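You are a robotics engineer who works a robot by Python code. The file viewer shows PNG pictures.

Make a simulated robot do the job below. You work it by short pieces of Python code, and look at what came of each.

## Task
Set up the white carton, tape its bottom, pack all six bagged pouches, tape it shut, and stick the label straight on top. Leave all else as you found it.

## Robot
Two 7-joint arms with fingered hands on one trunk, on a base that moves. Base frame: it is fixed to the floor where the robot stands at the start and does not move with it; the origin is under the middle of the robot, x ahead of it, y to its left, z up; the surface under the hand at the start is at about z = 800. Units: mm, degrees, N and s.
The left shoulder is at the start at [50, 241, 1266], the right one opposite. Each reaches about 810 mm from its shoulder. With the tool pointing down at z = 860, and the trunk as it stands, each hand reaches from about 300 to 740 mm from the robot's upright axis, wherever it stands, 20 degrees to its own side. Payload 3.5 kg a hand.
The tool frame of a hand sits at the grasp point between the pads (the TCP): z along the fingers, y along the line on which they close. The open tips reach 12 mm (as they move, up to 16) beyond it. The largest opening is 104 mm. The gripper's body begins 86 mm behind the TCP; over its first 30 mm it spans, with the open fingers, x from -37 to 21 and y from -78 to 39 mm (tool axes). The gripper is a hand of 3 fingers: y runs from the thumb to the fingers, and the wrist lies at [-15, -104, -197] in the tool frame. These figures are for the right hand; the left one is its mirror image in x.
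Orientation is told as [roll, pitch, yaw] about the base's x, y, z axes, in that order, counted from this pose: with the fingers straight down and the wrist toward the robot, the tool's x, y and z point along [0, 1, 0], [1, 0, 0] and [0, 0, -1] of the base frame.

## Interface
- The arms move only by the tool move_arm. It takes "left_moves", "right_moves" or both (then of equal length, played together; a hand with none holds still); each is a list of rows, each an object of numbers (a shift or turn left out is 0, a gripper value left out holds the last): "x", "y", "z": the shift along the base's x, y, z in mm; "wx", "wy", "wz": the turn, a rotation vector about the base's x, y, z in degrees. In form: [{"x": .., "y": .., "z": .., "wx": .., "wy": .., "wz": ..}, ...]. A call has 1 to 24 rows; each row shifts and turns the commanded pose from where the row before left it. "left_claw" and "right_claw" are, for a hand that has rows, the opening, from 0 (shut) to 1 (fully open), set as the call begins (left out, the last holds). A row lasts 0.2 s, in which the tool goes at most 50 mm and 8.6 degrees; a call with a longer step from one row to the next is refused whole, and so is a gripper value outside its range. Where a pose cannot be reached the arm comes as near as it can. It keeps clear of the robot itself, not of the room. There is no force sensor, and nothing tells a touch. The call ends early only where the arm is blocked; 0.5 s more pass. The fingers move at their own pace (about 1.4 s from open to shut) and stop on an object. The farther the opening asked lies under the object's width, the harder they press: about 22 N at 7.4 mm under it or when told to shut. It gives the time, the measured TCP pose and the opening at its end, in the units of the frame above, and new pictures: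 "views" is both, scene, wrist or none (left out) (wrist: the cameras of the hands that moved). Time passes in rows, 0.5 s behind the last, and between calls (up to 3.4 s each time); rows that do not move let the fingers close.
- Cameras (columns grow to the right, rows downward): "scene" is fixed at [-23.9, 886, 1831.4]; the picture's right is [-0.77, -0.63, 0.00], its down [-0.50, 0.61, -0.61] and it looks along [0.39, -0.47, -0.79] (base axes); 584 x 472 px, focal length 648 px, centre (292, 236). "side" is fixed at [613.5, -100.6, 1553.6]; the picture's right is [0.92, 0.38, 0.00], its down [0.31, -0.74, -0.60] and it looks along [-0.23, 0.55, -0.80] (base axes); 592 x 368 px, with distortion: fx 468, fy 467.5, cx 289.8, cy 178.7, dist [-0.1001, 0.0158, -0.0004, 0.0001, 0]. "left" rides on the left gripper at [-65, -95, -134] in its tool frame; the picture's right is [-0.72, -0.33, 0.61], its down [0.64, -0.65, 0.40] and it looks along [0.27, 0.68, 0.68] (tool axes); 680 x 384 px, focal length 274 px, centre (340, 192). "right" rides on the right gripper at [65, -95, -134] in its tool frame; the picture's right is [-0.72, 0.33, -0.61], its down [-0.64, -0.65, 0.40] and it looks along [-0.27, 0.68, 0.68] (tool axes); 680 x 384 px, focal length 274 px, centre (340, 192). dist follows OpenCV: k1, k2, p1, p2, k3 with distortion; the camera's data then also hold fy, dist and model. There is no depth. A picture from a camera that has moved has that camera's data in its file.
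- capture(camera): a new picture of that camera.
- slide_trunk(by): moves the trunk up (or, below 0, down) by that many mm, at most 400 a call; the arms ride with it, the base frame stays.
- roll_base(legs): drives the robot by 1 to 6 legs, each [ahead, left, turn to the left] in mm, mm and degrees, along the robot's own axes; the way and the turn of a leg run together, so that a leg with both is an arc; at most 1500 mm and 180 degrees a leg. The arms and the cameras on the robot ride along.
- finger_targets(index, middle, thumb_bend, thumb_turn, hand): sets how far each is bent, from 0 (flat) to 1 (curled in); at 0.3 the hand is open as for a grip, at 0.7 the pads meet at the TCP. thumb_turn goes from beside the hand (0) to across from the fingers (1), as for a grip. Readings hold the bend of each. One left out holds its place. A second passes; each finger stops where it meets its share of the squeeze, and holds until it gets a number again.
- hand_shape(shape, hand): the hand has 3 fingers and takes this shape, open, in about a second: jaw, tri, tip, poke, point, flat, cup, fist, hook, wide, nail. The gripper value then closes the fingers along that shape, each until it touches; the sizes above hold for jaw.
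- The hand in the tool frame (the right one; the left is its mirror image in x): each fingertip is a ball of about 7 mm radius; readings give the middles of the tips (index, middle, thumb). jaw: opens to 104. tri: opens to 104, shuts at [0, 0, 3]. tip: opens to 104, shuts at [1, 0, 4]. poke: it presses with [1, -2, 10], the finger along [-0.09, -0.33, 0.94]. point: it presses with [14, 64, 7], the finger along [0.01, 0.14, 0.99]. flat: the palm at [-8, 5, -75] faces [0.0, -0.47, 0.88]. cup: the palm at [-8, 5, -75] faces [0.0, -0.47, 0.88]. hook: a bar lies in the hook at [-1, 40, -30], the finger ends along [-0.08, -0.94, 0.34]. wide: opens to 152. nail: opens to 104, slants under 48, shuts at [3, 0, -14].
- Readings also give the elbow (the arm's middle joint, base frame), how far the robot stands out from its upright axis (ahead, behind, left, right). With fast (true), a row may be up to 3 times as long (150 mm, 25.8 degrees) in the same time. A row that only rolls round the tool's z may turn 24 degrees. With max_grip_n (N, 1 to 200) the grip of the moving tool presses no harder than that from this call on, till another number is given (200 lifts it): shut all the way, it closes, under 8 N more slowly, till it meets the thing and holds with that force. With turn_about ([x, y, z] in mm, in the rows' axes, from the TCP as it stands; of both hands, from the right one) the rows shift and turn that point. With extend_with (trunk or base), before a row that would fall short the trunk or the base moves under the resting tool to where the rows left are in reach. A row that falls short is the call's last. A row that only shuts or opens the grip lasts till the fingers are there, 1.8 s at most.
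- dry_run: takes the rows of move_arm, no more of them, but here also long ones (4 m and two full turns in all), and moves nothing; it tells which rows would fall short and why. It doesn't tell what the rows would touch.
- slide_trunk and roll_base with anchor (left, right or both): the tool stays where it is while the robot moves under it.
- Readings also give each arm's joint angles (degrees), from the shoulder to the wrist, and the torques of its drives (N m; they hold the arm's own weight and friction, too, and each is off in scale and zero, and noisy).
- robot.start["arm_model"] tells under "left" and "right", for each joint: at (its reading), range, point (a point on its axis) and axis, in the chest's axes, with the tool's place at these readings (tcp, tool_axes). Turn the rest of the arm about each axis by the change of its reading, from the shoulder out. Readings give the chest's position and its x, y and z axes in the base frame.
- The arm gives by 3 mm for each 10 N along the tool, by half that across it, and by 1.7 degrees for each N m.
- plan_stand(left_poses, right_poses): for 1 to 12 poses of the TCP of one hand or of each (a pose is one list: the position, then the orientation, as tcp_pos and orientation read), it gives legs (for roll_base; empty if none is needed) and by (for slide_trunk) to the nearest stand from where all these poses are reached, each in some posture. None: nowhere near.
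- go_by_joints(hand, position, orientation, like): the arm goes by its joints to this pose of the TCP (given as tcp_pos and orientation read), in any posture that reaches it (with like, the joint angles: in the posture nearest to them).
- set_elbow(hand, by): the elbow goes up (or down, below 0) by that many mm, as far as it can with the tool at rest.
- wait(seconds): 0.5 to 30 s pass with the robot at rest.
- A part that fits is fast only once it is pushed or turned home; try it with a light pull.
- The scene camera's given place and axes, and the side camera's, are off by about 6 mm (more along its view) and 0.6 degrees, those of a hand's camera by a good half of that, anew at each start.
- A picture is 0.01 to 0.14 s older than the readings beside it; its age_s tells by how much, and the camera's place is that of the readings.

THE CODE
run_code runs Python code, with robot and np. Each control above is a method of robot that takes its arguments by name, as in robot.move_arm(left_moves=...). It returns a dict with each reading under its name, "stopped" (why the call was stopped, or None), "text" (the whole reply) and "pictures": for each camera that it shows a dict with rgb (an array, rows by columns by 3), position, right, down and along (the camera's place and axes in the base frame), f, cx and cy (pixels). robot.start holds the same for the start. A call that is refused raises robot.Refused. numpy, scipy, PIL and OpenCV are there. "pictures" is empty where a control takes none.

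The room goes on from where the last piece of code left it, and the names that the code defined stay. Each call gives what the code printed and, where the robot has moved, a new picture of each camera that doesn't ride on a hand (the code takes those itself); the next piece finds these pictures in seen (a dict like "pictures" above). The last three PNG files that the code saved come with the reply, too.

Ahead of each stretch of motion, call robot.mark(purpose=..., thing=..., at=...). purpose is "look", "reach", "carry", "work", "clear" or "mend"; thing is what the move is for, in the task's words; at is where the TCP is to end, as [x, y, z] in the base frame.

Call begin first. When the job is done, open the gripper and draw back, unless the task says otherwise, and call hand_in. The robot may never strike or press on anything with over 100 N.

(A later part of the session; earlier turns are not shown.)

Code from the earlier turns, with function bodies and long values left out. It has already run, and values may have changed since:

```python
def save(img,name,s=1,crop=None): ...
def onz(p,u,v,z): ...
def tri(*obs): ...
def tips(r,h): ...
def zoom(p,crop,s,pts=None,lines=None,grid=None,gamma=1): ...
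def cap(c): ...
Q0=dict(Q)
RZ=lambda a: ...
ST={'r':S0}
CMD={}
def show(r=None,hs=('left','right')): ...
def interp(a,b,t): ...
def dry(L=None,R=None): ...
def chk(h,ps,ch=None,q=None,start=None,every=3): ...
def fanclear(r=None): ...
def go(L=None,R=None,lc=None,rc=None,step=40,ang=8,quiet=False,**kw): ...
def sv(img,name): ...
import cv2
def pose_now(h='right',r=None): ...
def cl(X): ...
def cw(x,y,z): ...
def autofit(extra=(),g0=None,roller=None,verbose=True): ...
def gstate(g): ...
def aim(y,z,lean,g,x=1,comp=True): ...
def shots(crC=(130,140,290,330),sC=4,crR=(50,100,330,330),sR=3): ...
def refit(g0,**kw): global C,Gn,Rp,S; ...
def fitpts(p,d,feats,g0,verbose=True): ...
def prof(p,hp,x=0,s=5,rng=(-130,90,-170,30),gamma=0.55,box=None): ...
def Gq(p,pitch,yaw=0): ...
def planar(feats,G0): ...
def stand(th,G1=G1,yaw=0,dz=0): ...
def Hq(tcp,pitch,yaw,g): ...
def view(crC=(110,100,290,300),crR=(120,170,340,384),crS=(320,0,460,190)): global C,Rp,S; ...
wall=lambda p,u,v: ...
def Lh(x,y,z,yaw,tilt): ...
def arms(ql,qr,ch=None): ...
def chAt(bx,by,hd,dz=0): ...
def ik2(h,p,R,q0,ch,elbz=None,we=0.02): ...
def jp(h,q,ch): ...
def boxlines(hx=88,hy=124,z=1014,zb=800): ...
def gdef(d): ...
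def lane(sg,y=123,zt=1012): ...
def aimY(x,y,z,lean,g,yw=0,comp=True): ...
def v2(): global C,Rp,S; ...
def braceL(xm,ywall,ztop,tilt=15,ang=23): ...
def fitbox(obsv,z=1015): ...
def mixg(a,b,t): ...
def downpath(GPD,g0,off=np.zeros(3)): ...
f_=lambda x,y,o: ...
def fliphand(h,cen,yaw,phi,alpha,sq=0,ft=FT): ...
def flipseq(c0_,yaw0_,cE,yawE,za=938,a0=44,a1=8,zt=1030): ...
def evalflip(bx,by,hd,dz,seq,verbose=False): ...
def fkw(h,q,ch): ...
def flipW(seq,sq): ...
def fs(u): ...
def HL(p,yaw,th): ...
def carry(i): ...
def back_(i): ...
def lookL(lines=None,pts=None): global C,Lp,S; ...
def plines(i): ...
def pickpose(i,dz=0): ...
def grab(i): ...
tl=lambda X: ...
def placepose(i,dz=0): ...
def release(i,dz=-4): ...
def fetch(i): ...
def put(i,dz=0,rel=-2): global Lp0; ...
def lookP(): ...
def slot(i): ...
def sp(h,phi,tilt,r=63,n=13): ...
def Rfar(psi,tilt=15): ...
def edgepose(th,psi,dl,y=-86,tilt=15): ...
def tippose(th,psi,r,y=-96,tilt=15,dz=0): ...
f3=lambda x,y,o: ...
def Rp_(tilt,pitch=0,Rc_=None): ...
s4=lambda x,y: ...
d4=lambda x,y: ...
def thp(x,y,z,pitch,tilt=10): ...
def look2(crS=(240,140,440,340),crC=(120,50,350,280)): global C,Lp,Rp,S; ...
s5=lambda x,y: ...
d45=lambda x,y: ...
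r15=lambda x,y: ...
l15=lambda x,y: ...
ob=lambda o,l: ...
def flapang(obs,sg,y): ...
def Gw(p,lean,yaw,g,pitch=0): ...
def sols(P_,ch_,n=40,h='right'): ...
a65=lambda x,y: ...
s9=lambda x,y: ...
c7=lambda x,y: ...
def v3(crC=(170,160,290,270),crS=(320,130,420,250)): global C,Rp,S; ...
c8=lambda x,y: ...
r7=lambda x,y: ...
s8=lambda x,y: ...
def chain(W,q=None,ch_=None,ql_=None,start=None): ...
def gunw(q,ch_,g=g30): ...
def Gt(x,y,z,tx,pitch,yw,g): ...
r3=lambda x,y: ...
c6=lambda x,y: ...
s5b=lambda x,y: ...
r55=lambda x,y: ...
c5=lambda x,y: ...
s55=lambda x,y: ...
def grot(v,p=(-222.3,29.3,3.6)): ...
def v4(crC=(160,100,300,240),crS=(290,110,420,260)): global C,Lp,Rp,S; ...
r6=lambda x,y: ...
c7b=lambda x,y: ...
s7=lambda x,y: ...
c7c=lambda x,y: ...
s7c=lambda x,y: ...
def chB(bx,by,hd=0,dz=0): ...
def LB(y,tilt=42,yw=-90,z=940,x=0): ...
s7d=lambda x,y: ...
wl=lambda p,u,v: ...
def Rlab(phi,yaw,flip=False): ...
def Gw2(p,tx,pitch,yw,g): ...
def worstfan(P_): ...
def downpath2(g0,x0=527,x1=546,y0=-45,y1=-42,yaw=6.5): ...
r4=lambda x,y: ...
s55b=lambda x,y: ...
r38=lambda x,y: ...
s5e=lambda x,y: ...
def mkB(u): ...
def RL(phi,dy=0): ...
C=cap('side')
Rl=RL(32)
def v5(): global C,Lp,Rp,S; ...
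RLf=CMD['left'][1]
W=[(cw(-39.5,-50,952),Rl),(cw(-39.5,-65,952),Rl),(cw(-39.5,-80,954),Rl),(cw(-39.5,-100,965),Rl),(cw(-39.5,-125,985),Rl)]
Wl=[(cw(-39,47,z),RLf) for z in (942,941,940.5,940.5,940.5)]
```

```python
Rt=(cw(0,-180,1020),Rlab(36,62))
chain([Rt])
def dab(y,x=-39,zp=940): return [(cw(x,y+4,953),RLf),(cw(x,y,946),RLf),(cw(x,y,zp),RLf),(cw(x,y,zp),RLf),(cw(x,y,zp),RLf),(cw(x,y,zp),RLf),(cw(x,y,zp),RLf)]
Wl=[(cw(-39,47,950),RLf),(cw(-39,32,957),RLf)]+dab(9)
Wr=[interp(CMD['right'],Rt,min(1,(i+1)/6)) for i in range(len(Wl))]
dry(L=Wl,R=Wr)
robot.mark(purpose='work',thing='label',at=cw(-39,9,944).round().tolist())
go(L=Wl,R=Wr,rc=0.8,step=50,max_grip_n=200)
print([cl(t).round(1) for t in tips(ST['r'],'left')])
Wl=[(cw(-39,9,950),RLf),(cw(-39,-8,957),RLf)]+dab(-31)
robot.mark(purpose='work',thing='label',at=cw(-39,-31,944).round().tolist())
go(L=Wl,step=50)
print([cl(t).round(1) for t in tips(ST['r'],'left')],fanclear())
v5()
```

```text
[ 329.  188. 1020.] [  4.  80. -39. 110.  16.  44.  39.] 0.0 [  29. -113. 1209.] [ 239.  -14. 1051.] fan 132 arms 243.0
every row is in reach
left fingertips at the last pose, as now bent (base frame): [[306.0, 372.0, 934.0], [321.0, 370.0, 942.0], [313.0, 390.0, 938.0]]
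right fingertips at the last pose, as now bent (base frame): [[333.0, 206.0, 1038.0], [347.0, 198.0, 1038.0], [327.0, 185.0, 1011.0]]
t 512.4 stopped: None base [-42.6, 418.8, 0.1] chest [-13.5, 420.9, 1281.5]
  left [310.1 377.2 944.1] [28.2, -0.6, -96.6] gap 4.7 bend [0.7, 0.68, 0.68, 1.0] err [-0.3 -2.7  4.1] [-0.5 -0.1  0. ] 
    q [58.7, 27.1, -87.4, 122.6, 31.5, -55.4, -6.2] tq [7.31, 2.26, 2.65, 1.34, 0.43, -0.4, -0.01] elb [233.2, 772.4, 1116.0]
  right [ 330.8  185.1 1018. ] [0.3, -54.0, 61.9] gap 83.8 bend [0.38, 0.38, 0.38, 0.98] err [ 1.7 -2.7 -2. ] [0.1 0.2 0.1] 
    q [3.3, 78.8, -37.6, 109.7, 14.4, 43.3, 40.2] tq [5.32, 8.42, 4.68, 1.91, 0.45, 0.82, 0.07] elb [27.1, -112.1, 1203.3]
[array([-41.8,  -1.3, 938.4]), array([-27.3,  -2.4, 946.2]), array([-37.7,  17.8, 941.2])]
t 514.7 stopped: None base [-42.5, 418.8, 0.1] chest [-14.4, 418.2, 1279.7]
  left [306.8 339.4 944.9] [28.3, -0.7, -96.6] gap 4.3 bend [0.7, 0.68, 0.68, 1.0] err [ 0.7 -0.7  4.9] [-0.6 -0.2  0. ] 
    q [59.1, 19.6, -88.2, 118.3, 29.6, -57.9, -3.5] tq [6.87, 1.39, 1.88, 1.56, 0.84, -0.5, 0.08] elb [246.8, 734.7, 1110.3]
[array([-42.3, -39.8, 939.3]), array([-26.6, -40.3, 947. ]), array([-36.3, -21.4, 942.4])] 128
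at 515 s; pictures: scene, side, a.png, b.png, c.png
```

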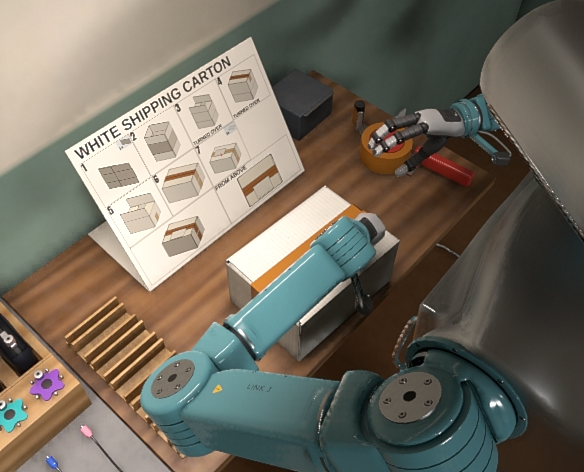

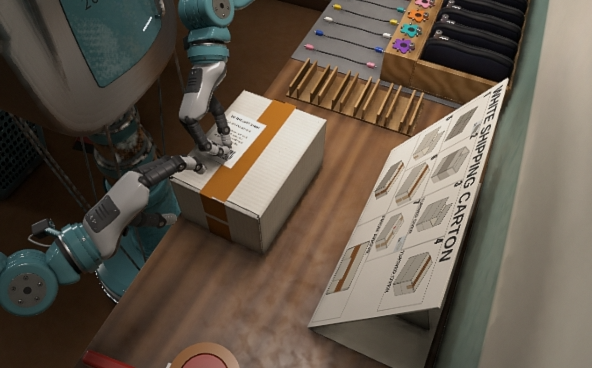

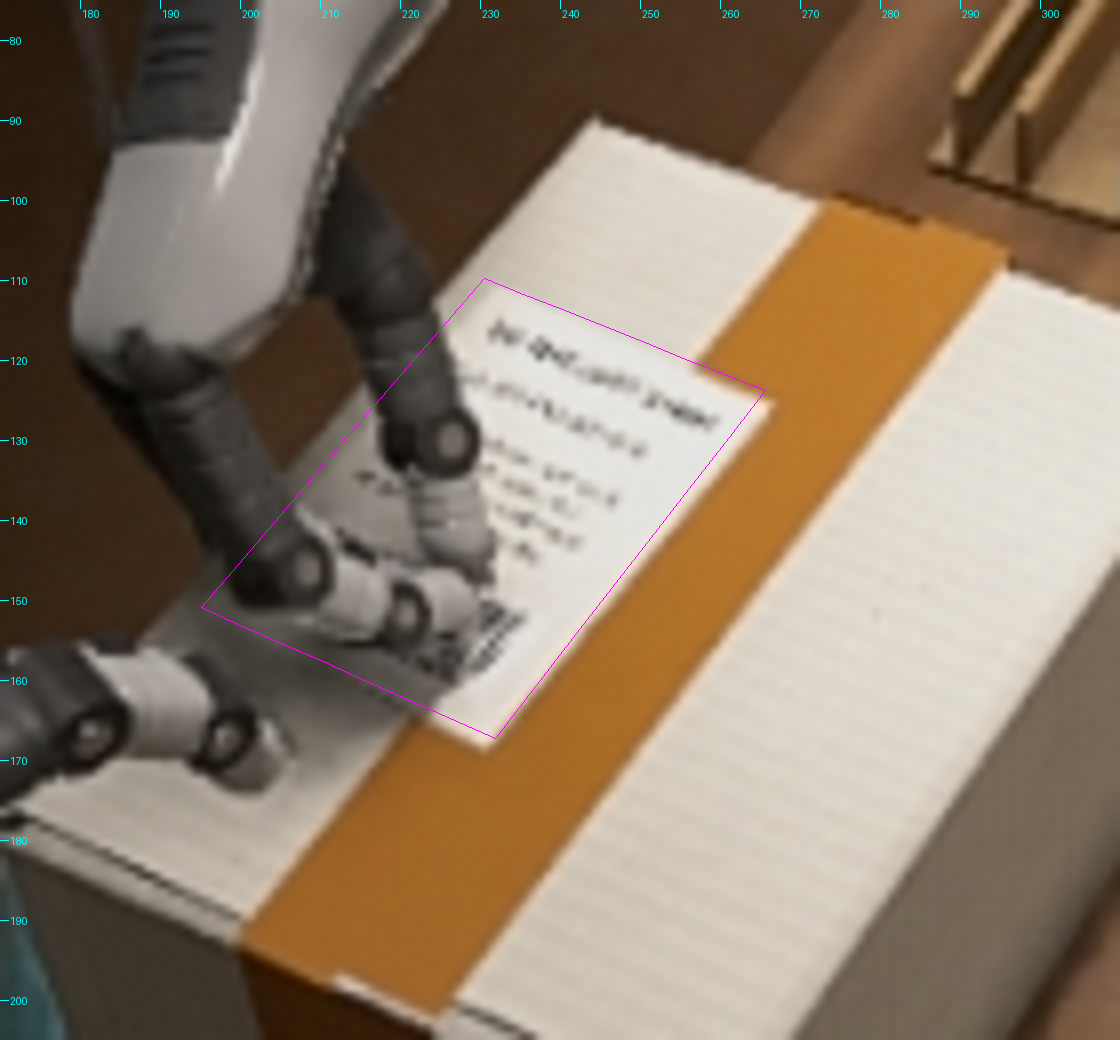

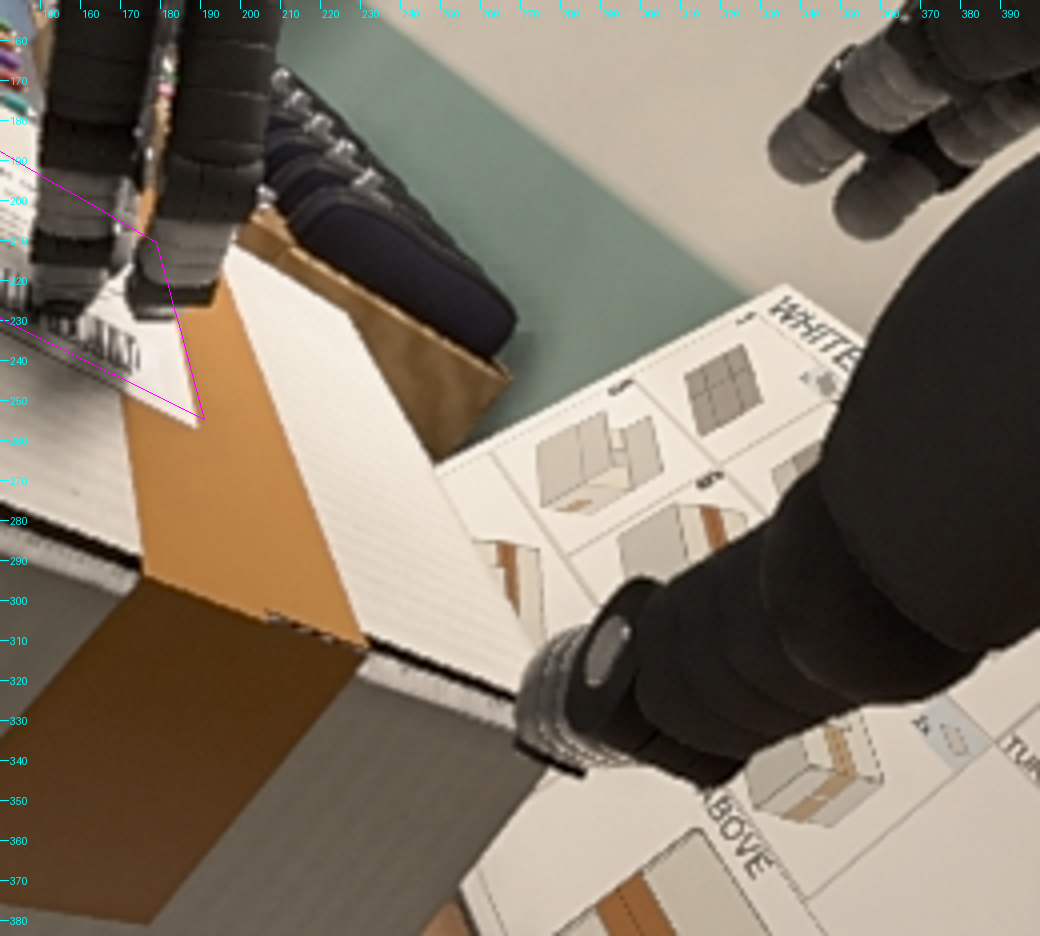

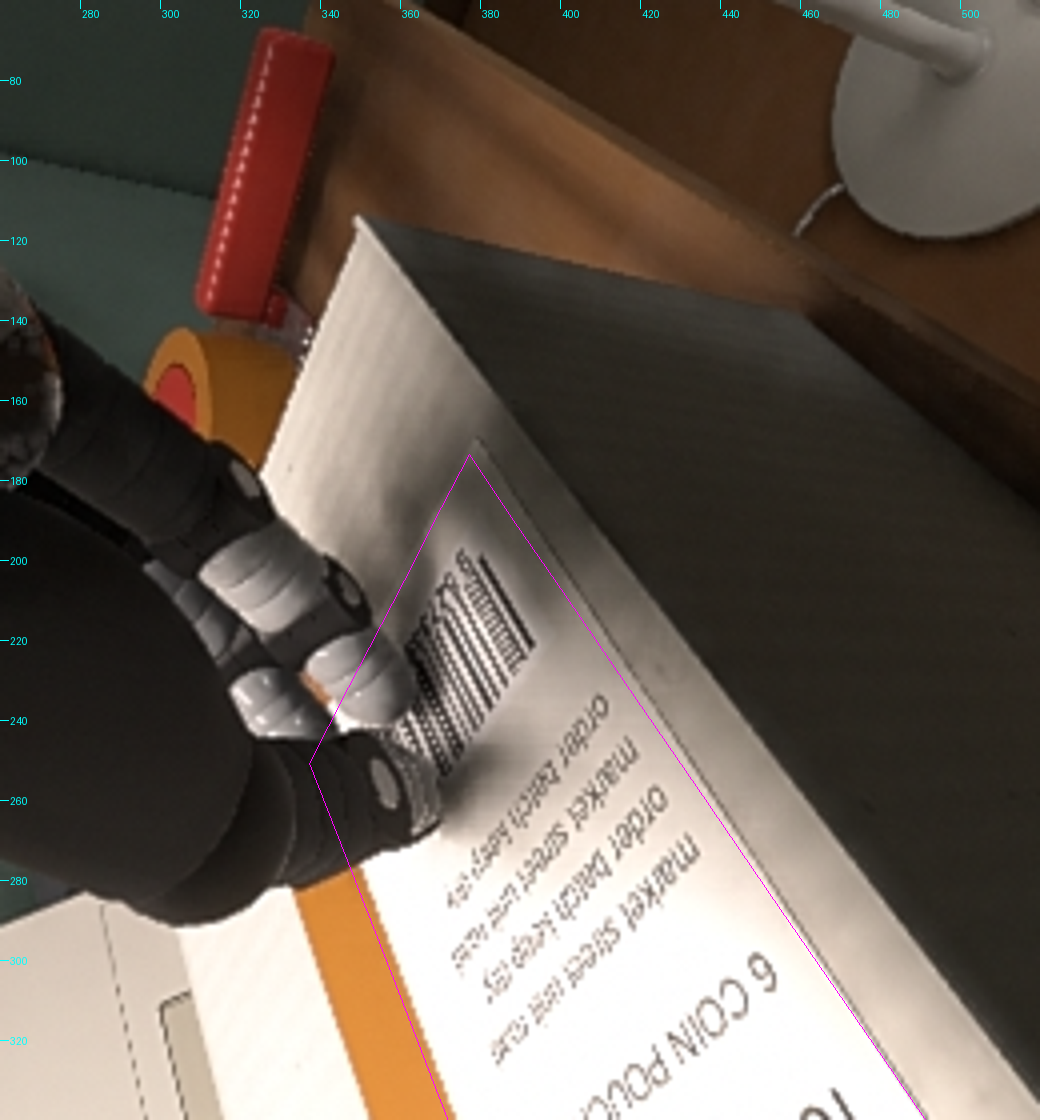

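```python
robot.mark(purpose='clear',thing='label',at=cw(-20,60,1030).round().tolist())
go(L=[(cw(-39,-31,952),RLf),(cw(-38,-24,975),RLf),(cw(-35,0,1000),RLf)],step=30,lc=0.3)
S=cap('scene');C=cap('side');Lp=cap('left');Rp=cap('right')
save(zoom(C,(170,75,310,205),8,gamma=1.2,grid=10),'a.png')
save(zoom(Rp,(70,150,240,300),6.5,gamma=1.3,grid=10),'b.png')
save(zoom(Lp,(330,110,580,384),4,gamma=1.4,grid=20),'c.png')
```

```text
t 516.0 stopped: None base [-42.6, 418.8, 0.0] chest [-14.0, 418.2, 1279.6]
  left [ 314.   371.9 1001.6] [28.0, -0.3, -96.4] gap 45.2 bend [0.52, 0.52, 0.53, 1.0] err [0.6 1.4 1.6] [-0.2  0.   0.2] 
    q [65.5, 25.0, -83.3, 126.4, 39.5, -62.4, -4.4] tq [10.27, -0.5, 5.72, 2.21, -0.24, 0.48, -0.04] elb [258.7, 762.5, 1143.9]
at 516 s; pictures: scene, side, a.png, b.png, c.png
```

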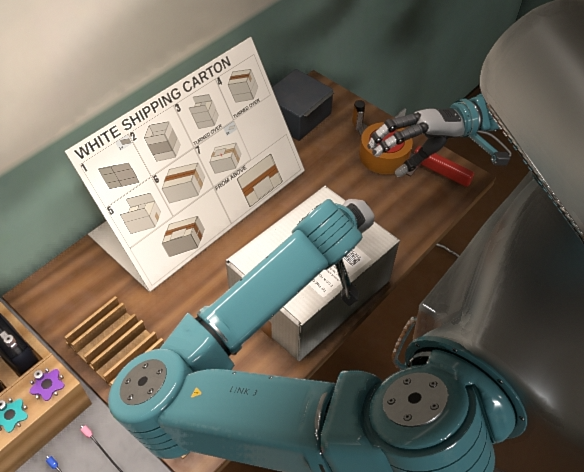

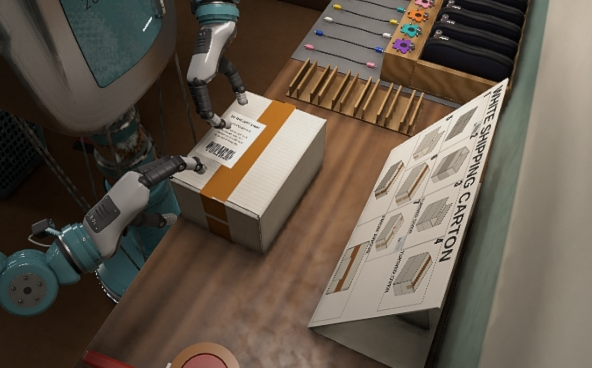

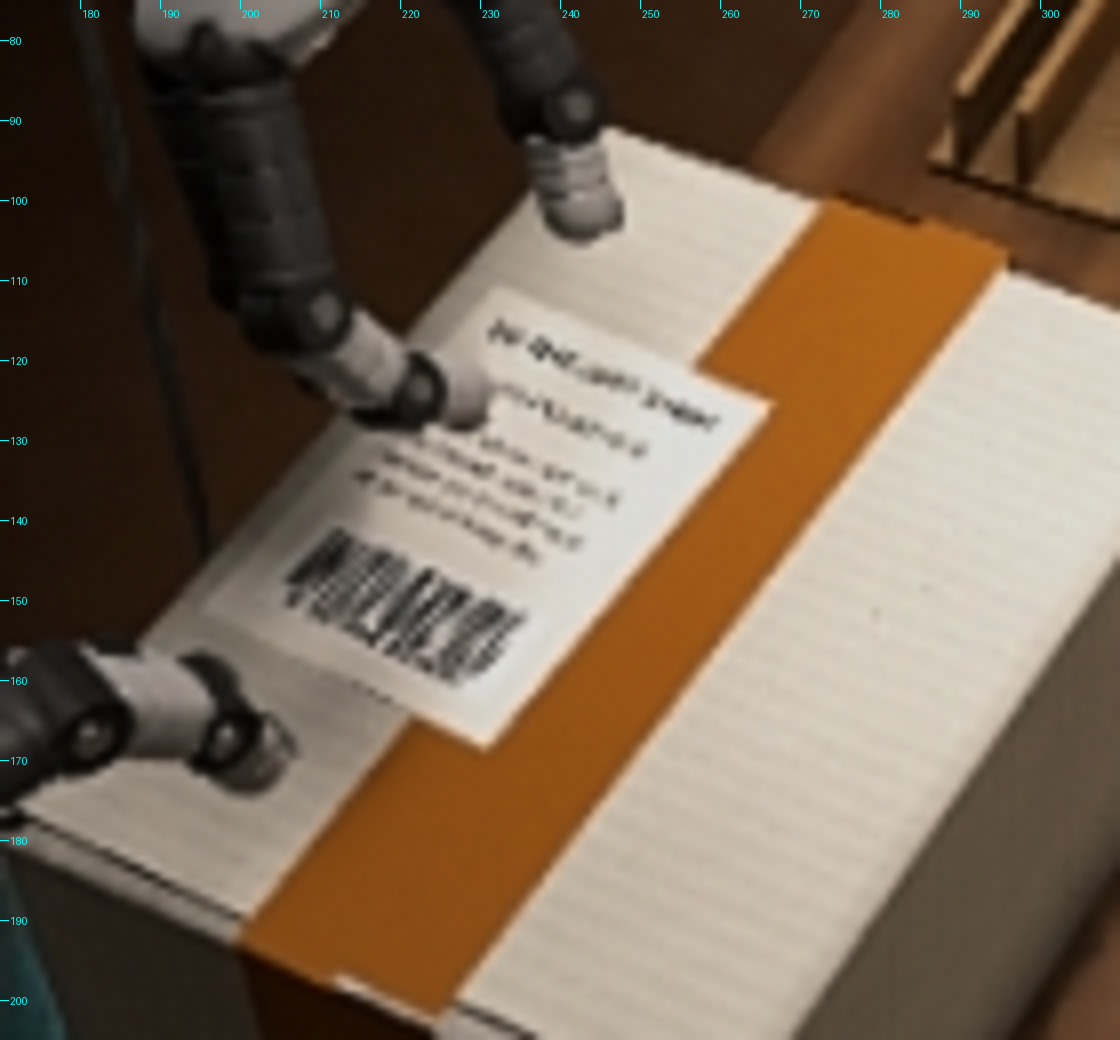

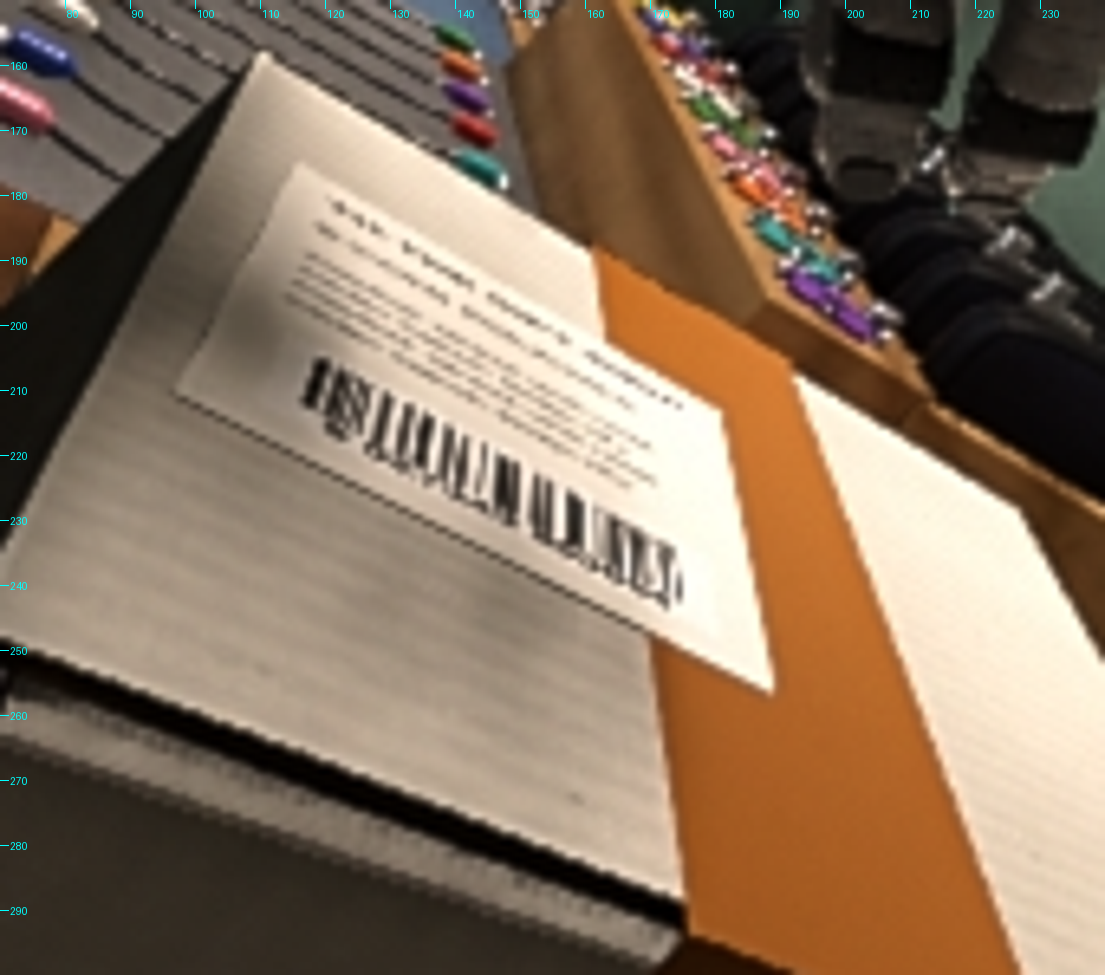

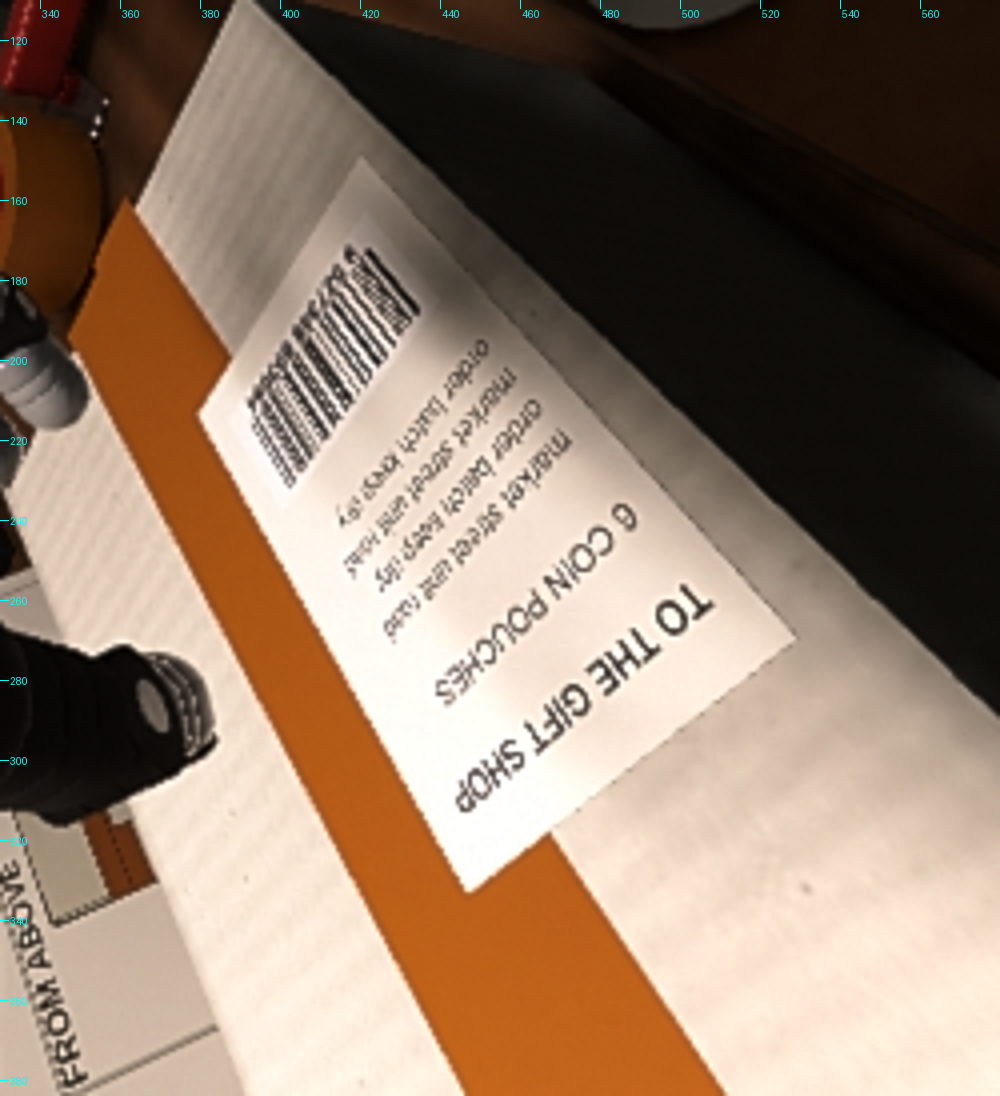

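```python
K={}
for nm,o_ in dict(nl=[(Rp,97,210.3),(Lp,420,148.5),(C,195,151.7)],nr=[(Rp,189,256.5),(Lp,379.3,213),(C,230.8,168.7)],fr=[(Rp,181,213),(Lp,447.3,333),(C,267,125.2)],fl=[(Rp,116,174.8),(Lp,529,269.3),(C,231.8,110.8)]).items():
    X,e=tri(*o_);K[nm]=cl(X);print(nm,K[nm].round(1),e.round(1))
def ang(p_,a,b,z=932):
    a,b=cl(onz(p_,*a,z)),cl(onz(p_,*b,z));d=b-a
    if d[1]<0:d=-d
    return round(float(np.degrees(np.arctan2(-d[0],d[1]))),2),a.round(1)[:2],b.round(1)[:2]
print('label L',ang(Lp,(420,148.5),(529,269.3)),ang(Lp,(379.3,213),(447.3,333)))
print('carton edge L',ang(Lp,(395,110),(580,289)),'tape',ang(Lp,(363.5,162),(511,383.5)),ang(Lp,(350,199),(446.5,383.5)))
print('label C',ang(C,(230.8,168.7),(267,125.2)),'tape',ang(C,(295,108.5),(226.5,199.5)))
save(zoom(Rp,(85,195,200,270),10,gamma=1.0,grid=10),'a.png')
save(zoom(Lp,(400,135,540,290),7,gamma=0.8,grid=20),'b.png')
```

```text
nl [-82.  -57.9 930.7] [1.1 1.8 0.9]
nr [ -7.  -60.5 930.6] [0.5 1.9 1.6]
fr [ -2.5  53.9 931. ] [0.7 2.6 2.1]
fl [-78.4  55.6 931.2] [1.  1.8 0.9]
label L (-2.02, array([-84.5, -56.7]), array([-80.6,  55.3])) (-1.95, array([-10.2, -59.8]), array([-6.4, 52.9]))
carton edge L (-0.5, array([ -93.3, -108.4]), array([-91.8,  74. ])) tape (-0.31, array([ -29. , -118.2]), array([-27.9,  90.4])) (-0.22, array([  17.5, -111.4]), array([18.2, 74.9]))
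label C (-1.89, array([ -5. , -60.4]), array([-1.2, 55.2])) tape (-0.2, array([ 23.5, 117.1]), array([  22.7, -116.7]))
at 516 s; pictures: a.png, b.png
```

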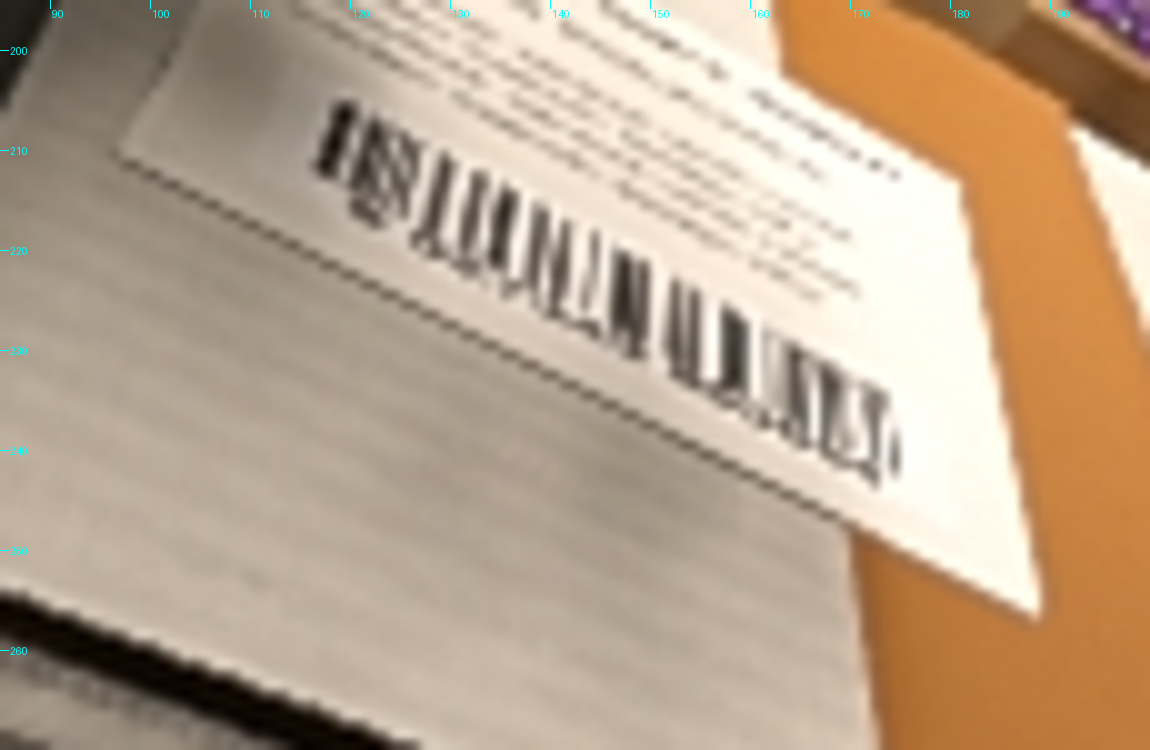

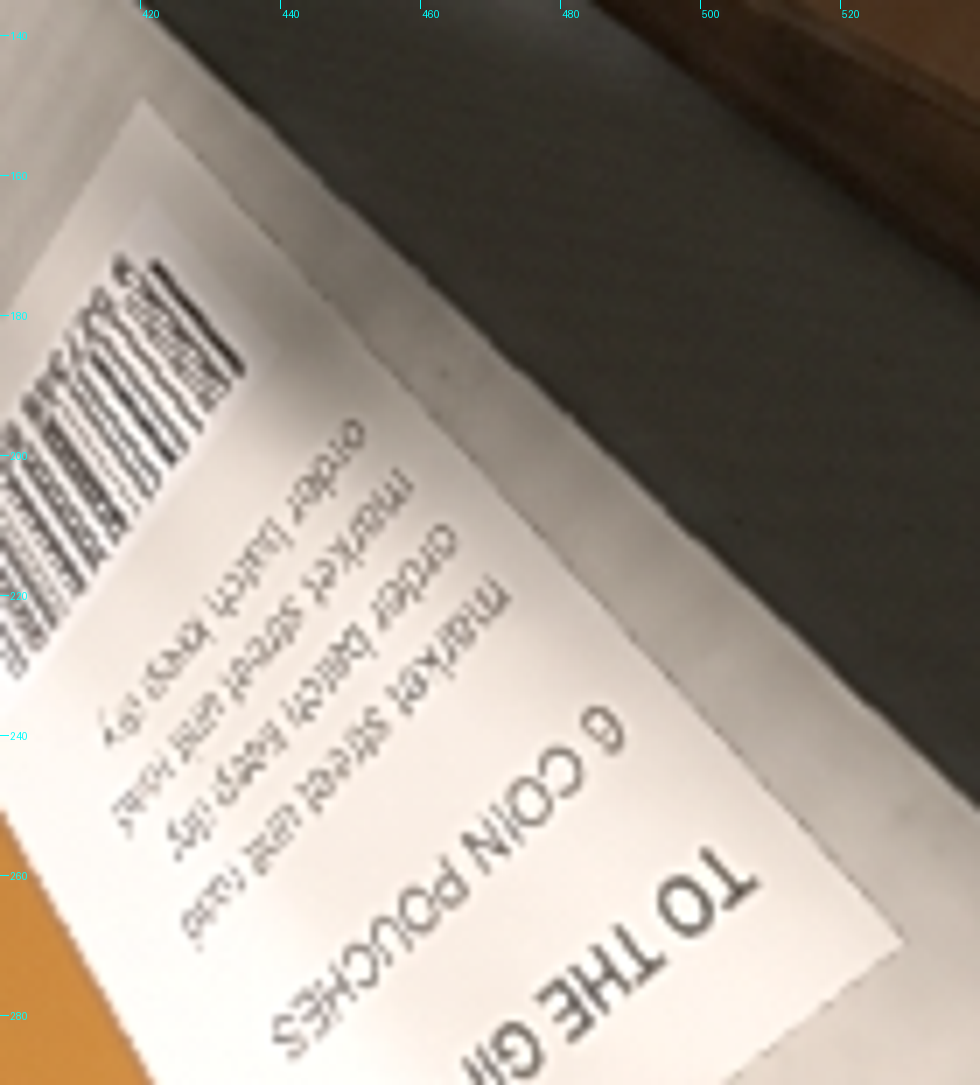

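```python
Lt=(np.array([400,560,1070.]),RZ(18)@RLf);Rt=(np.array([385,120,1060.]),Rlab(38,42))
Wl=[interp(CMD['left'],Lt,t) for t in np.linspace(0,1,7)[1:]];Wr=[interp(CMD['right'],Rt,t) for t in np.linspace(0,1,7)[1:]]
chk('left',Wl);chain([Rt]);dry(L=Wl,R=Wr)
```

```text
l 0 [ 328.  402. 1012.] [ 67.  31. -81. 129.  42. -62.  -5.] e0.0 elb [ 250.  789. 1155.]
l 3 [ 371.  497. 1047.] [ 70.  48. -75. 132.  53. -59.  -8.] e0.0 elb [ 213.  863. 1194.]
l 5 [ 400.  560. 1070.] [ 73.  57. -71. 130.  61. -57. -13.] e0.0 elb [ 182.  898. 1218.]
    [ 385.  120. 1060.] [ -0.  92. -35. 115.  53.  37.  16.] 0.0 [  29. -124. 1272.] [ 232.  -38. 1099.] fan 134 arms 266.0
every row is in reach
left fingertips at the last pose, as now bent (base frame): [[403.0, 531.0, 1064.0], [418.0, 534.0, 1072.0], [395.0, 591.0, 1068.0]]
right fingertips at the last pose, as now bent (base frame): [[405.0, 146.0, 1094.0], [417.0, 133.0, 1094.0], [364.0, 100.0, 1017.0]]
at 516 s; pictures: scene, side
```

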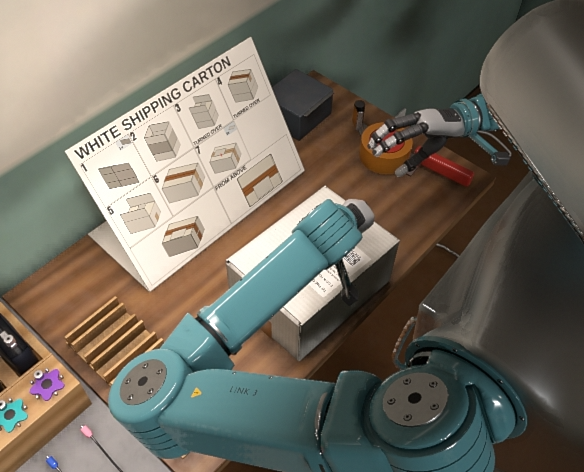

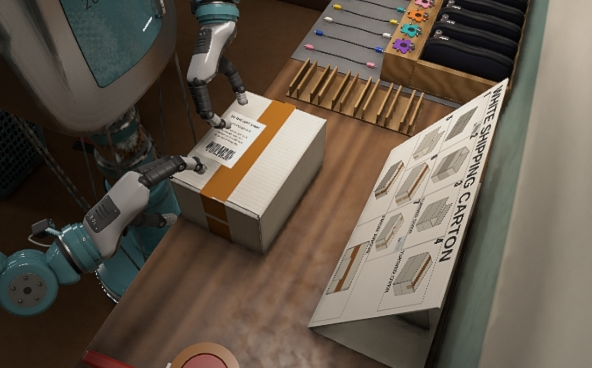

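```python
Rt=(np.array([390,140,1045.]),Rlab(38,48))
Wr=[interp(CMD['right'],Rt,t) for t in np.linspace(0,1,7)[1:]]
chain([Rt])
robot.mark(purpose='clear',thing='carton',at=[400,560,1070])
go(L=Wl,R=Wr,lc=0.8,rc=1.0,step=50)
print(fanclear())
S=cap('scene');C=cap('side');Lp=cap('left');Rp=cap('right')
print(type(Q0),list(Q0.keys()) if hasattr(Q0,'keys') else None)
a=np.hstack([np.asarray(Q0['scene']['rgb']),np.asarray(S['rgb'])]);sv(cv2.resize(a,None,fx=1.5,fy=1.5,interpolation=cv2.INTER_CUBIC),'a.png')
a=np.vstack([np.asarray(Q0['side']['rgb']),np.asarray(C['rgb'])]);sv(cv2.resize(a,None,fx=1.7,fy=1.7,interpolation=cv2.INTER_CUBIC),'b.png')
sv(cv2.resize(np.vstack([Lp['rgb'],Rp['rgb']]),None,fx=1.6,fy=1.6,interpolation=cv2.INTER_CUBIC),'c.png')
```

```text
[ 390.  140. 1045.] [  1.  83. -31. 110.  30.  34.  34.] 0.0 [  28. -120. 1225.] [ 254.  -33. 1084.] fan 127 arms 246.0
t 518.2 stopped: None base [-42.6, 418.8, 0.1] chest [-14.5, 419.3, 1280.8]
  left [ 399.   558.8 1070.4] [27.7, -0.3, -78.7] gap 117.6 bend [0.24, 0.26, 0.0, 0.99] err [-1.  -1.2  0.4] [-0.3  0.3 -0.1] 
    q [73.0, 57.1, -71.9, 130.0, 61.3, -56.1, -12.6] tq [9.61, 1.94, 6.05, 0.98, -0.19, 0.57, -0.02] elb [186.9, 898.9, 1218.9]
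  right [ 389.4  139.3 1043.9] [-0.6, -52.1, 48.5] gap 98.8 bend [0.3, 0.3, 0.34, 0.98] err [-0.6 -0.7 -1.1] [-0.2 -0.3  0. ] 
    q [0.6, 82.6, -30.5, 109.8, 30.0, 34.3, 33.3] tq [5.66, 9.33, 5.26, 1.8, 0.42, 0.7, 0.08] elb [30.2, -115.8, 1225.8]
126
<class 'dict'> ['scene', 'side', 'left', 'right']
at 518 s; pictures: scene, side, a.png, b.png, c.png
```

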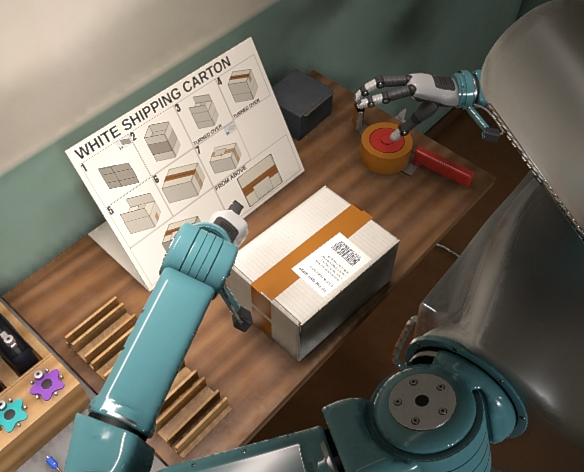

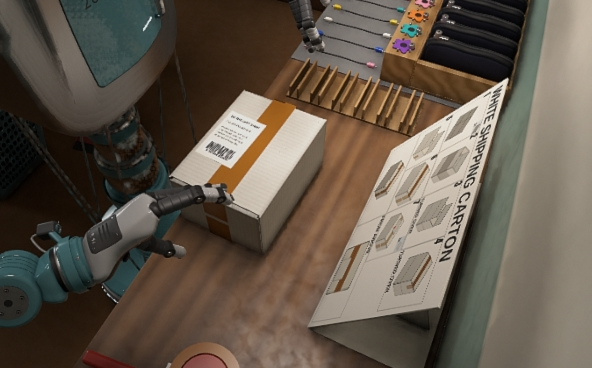

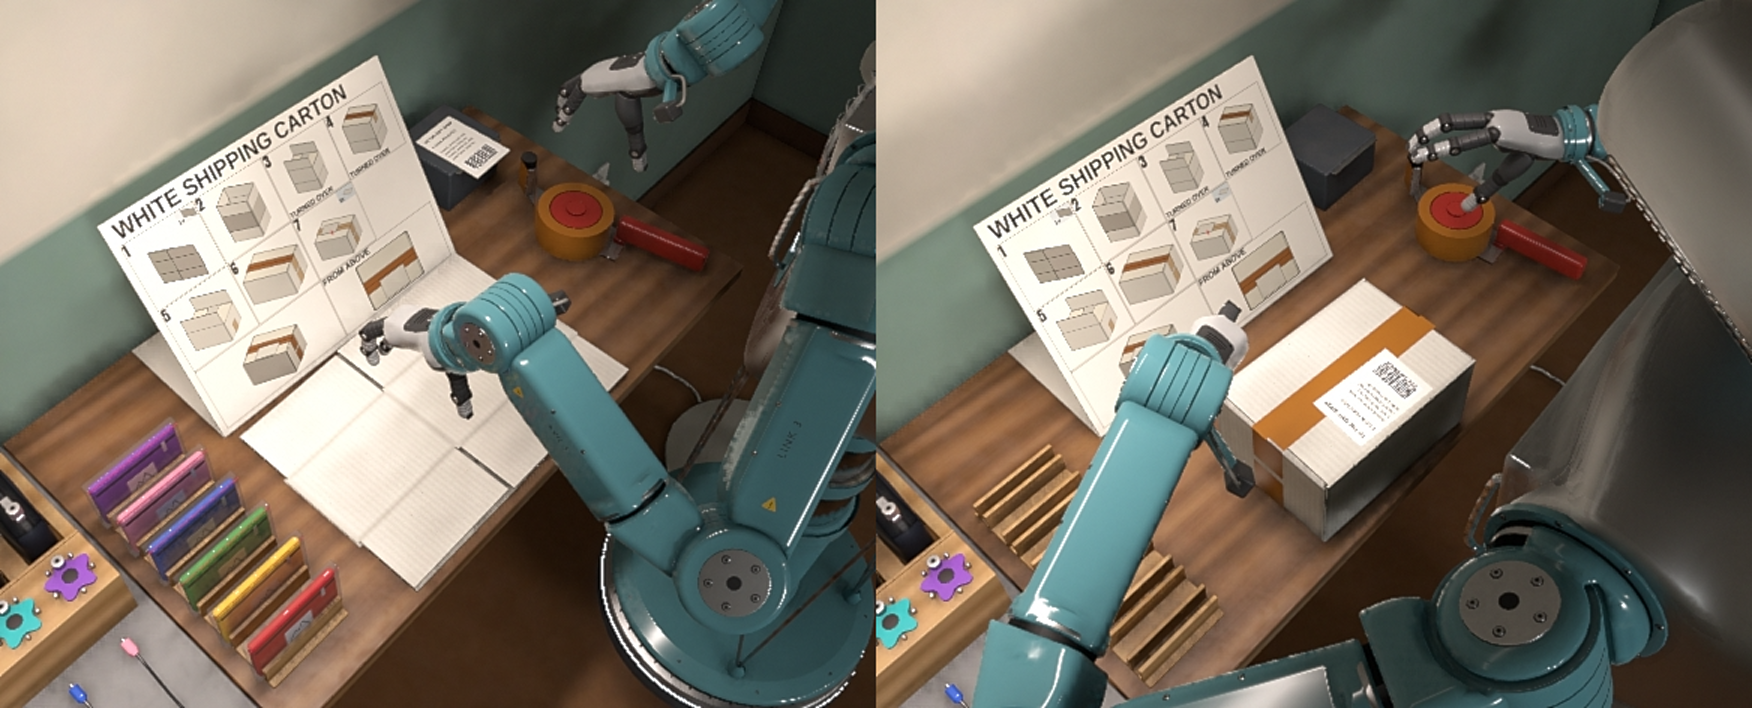

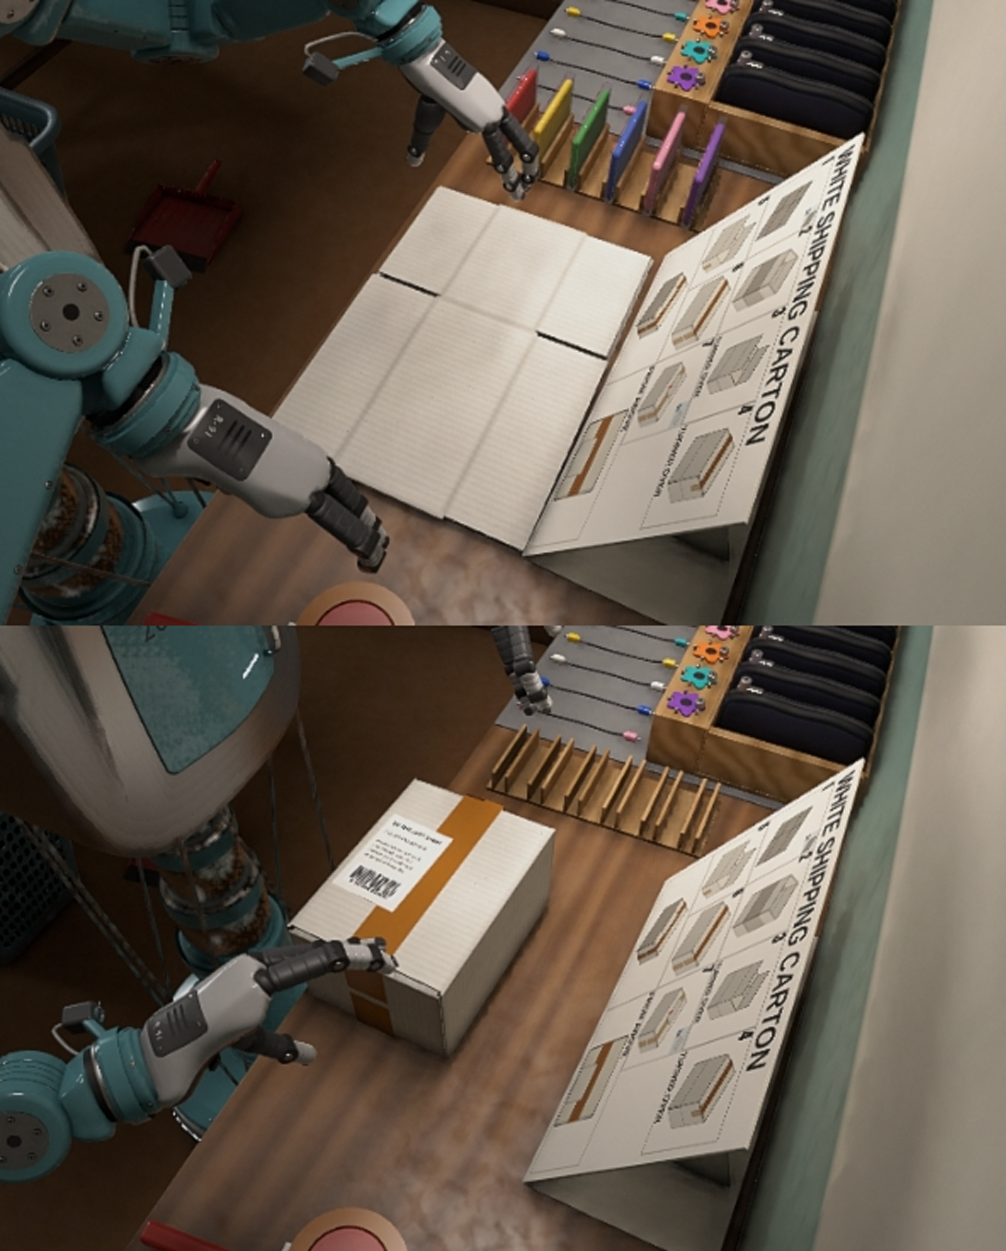

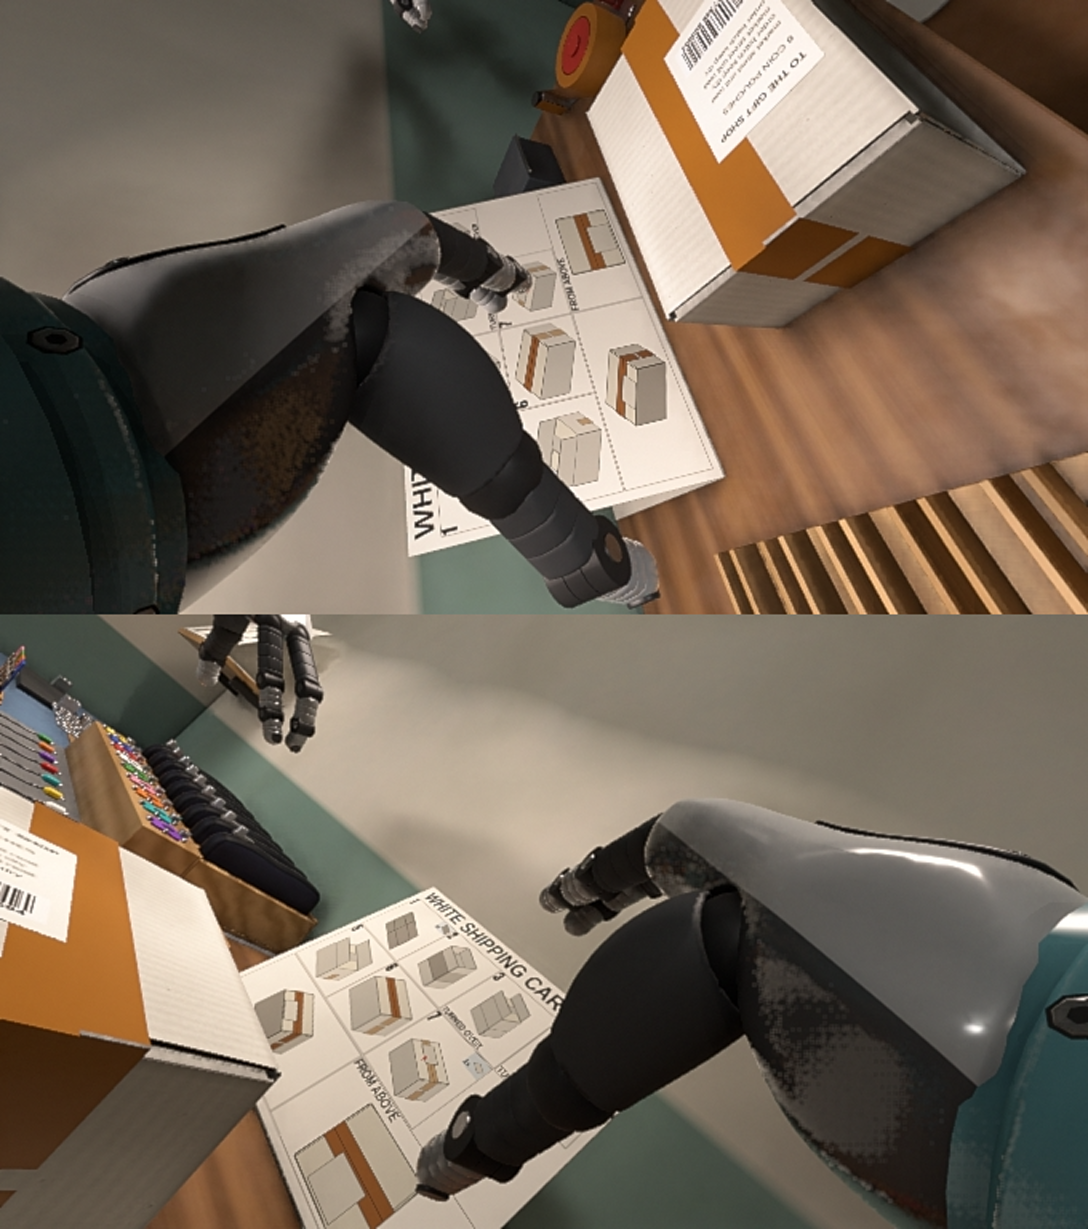

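```python
f=lambda p_:np.asarray(zoom(p_,(0,40,170,200),4,gamma=0.5,grid=20))
sv(np.hstack([f(Q0['side']),f(C)]),'a.png')
f=lambda p_:np.asarray(zoom(p_,(260,55,510,275),3,gamma=0.7,grid=20))
sv(np.hstack([f(Q0['scene']),f(S)]),'b.png')
show()
```

```text
t 518.2 stopped: None base [-42.6, 418.8, 0.1] chest [-14.5, 419.3, 1280.8]
  left [ 399.   558.8 1070.4] [27.7, -0.3, -78.7] gap 117.6 bend [0.24, 0.26, 0.0, 0.99] err [-1.  -1.2  0.4] [-0.3  0.3 -0.1] 
    q [73.0, 57.1, -71.9, 130.0, 61.3, -56.1, -12.6] tq [9.61, 1.94, 6.05, 0.98, -0.19, 0.57, -0.02] elb [186.9, 898.9, 1218.9]
  right [ 389.4  139.3 1043.9] [-0.6, -52.1, 48.5] gap 98.8 bend [0.3, 0.3, 0.34, 0.98] err [-0.6 -0.7 -1.1] [-0.2 -0.3  0. ] 
    q [0.6, 82.6, -30.5, 109.8, 30.0, 34.3, 33.3] tq [5.66, 9.33, 5.26, 1.8, 0.42, 0.7, 0.08] elb [30.2, -115.8, 1225.8]
at 518 s; pictures: a.png, b.png
```

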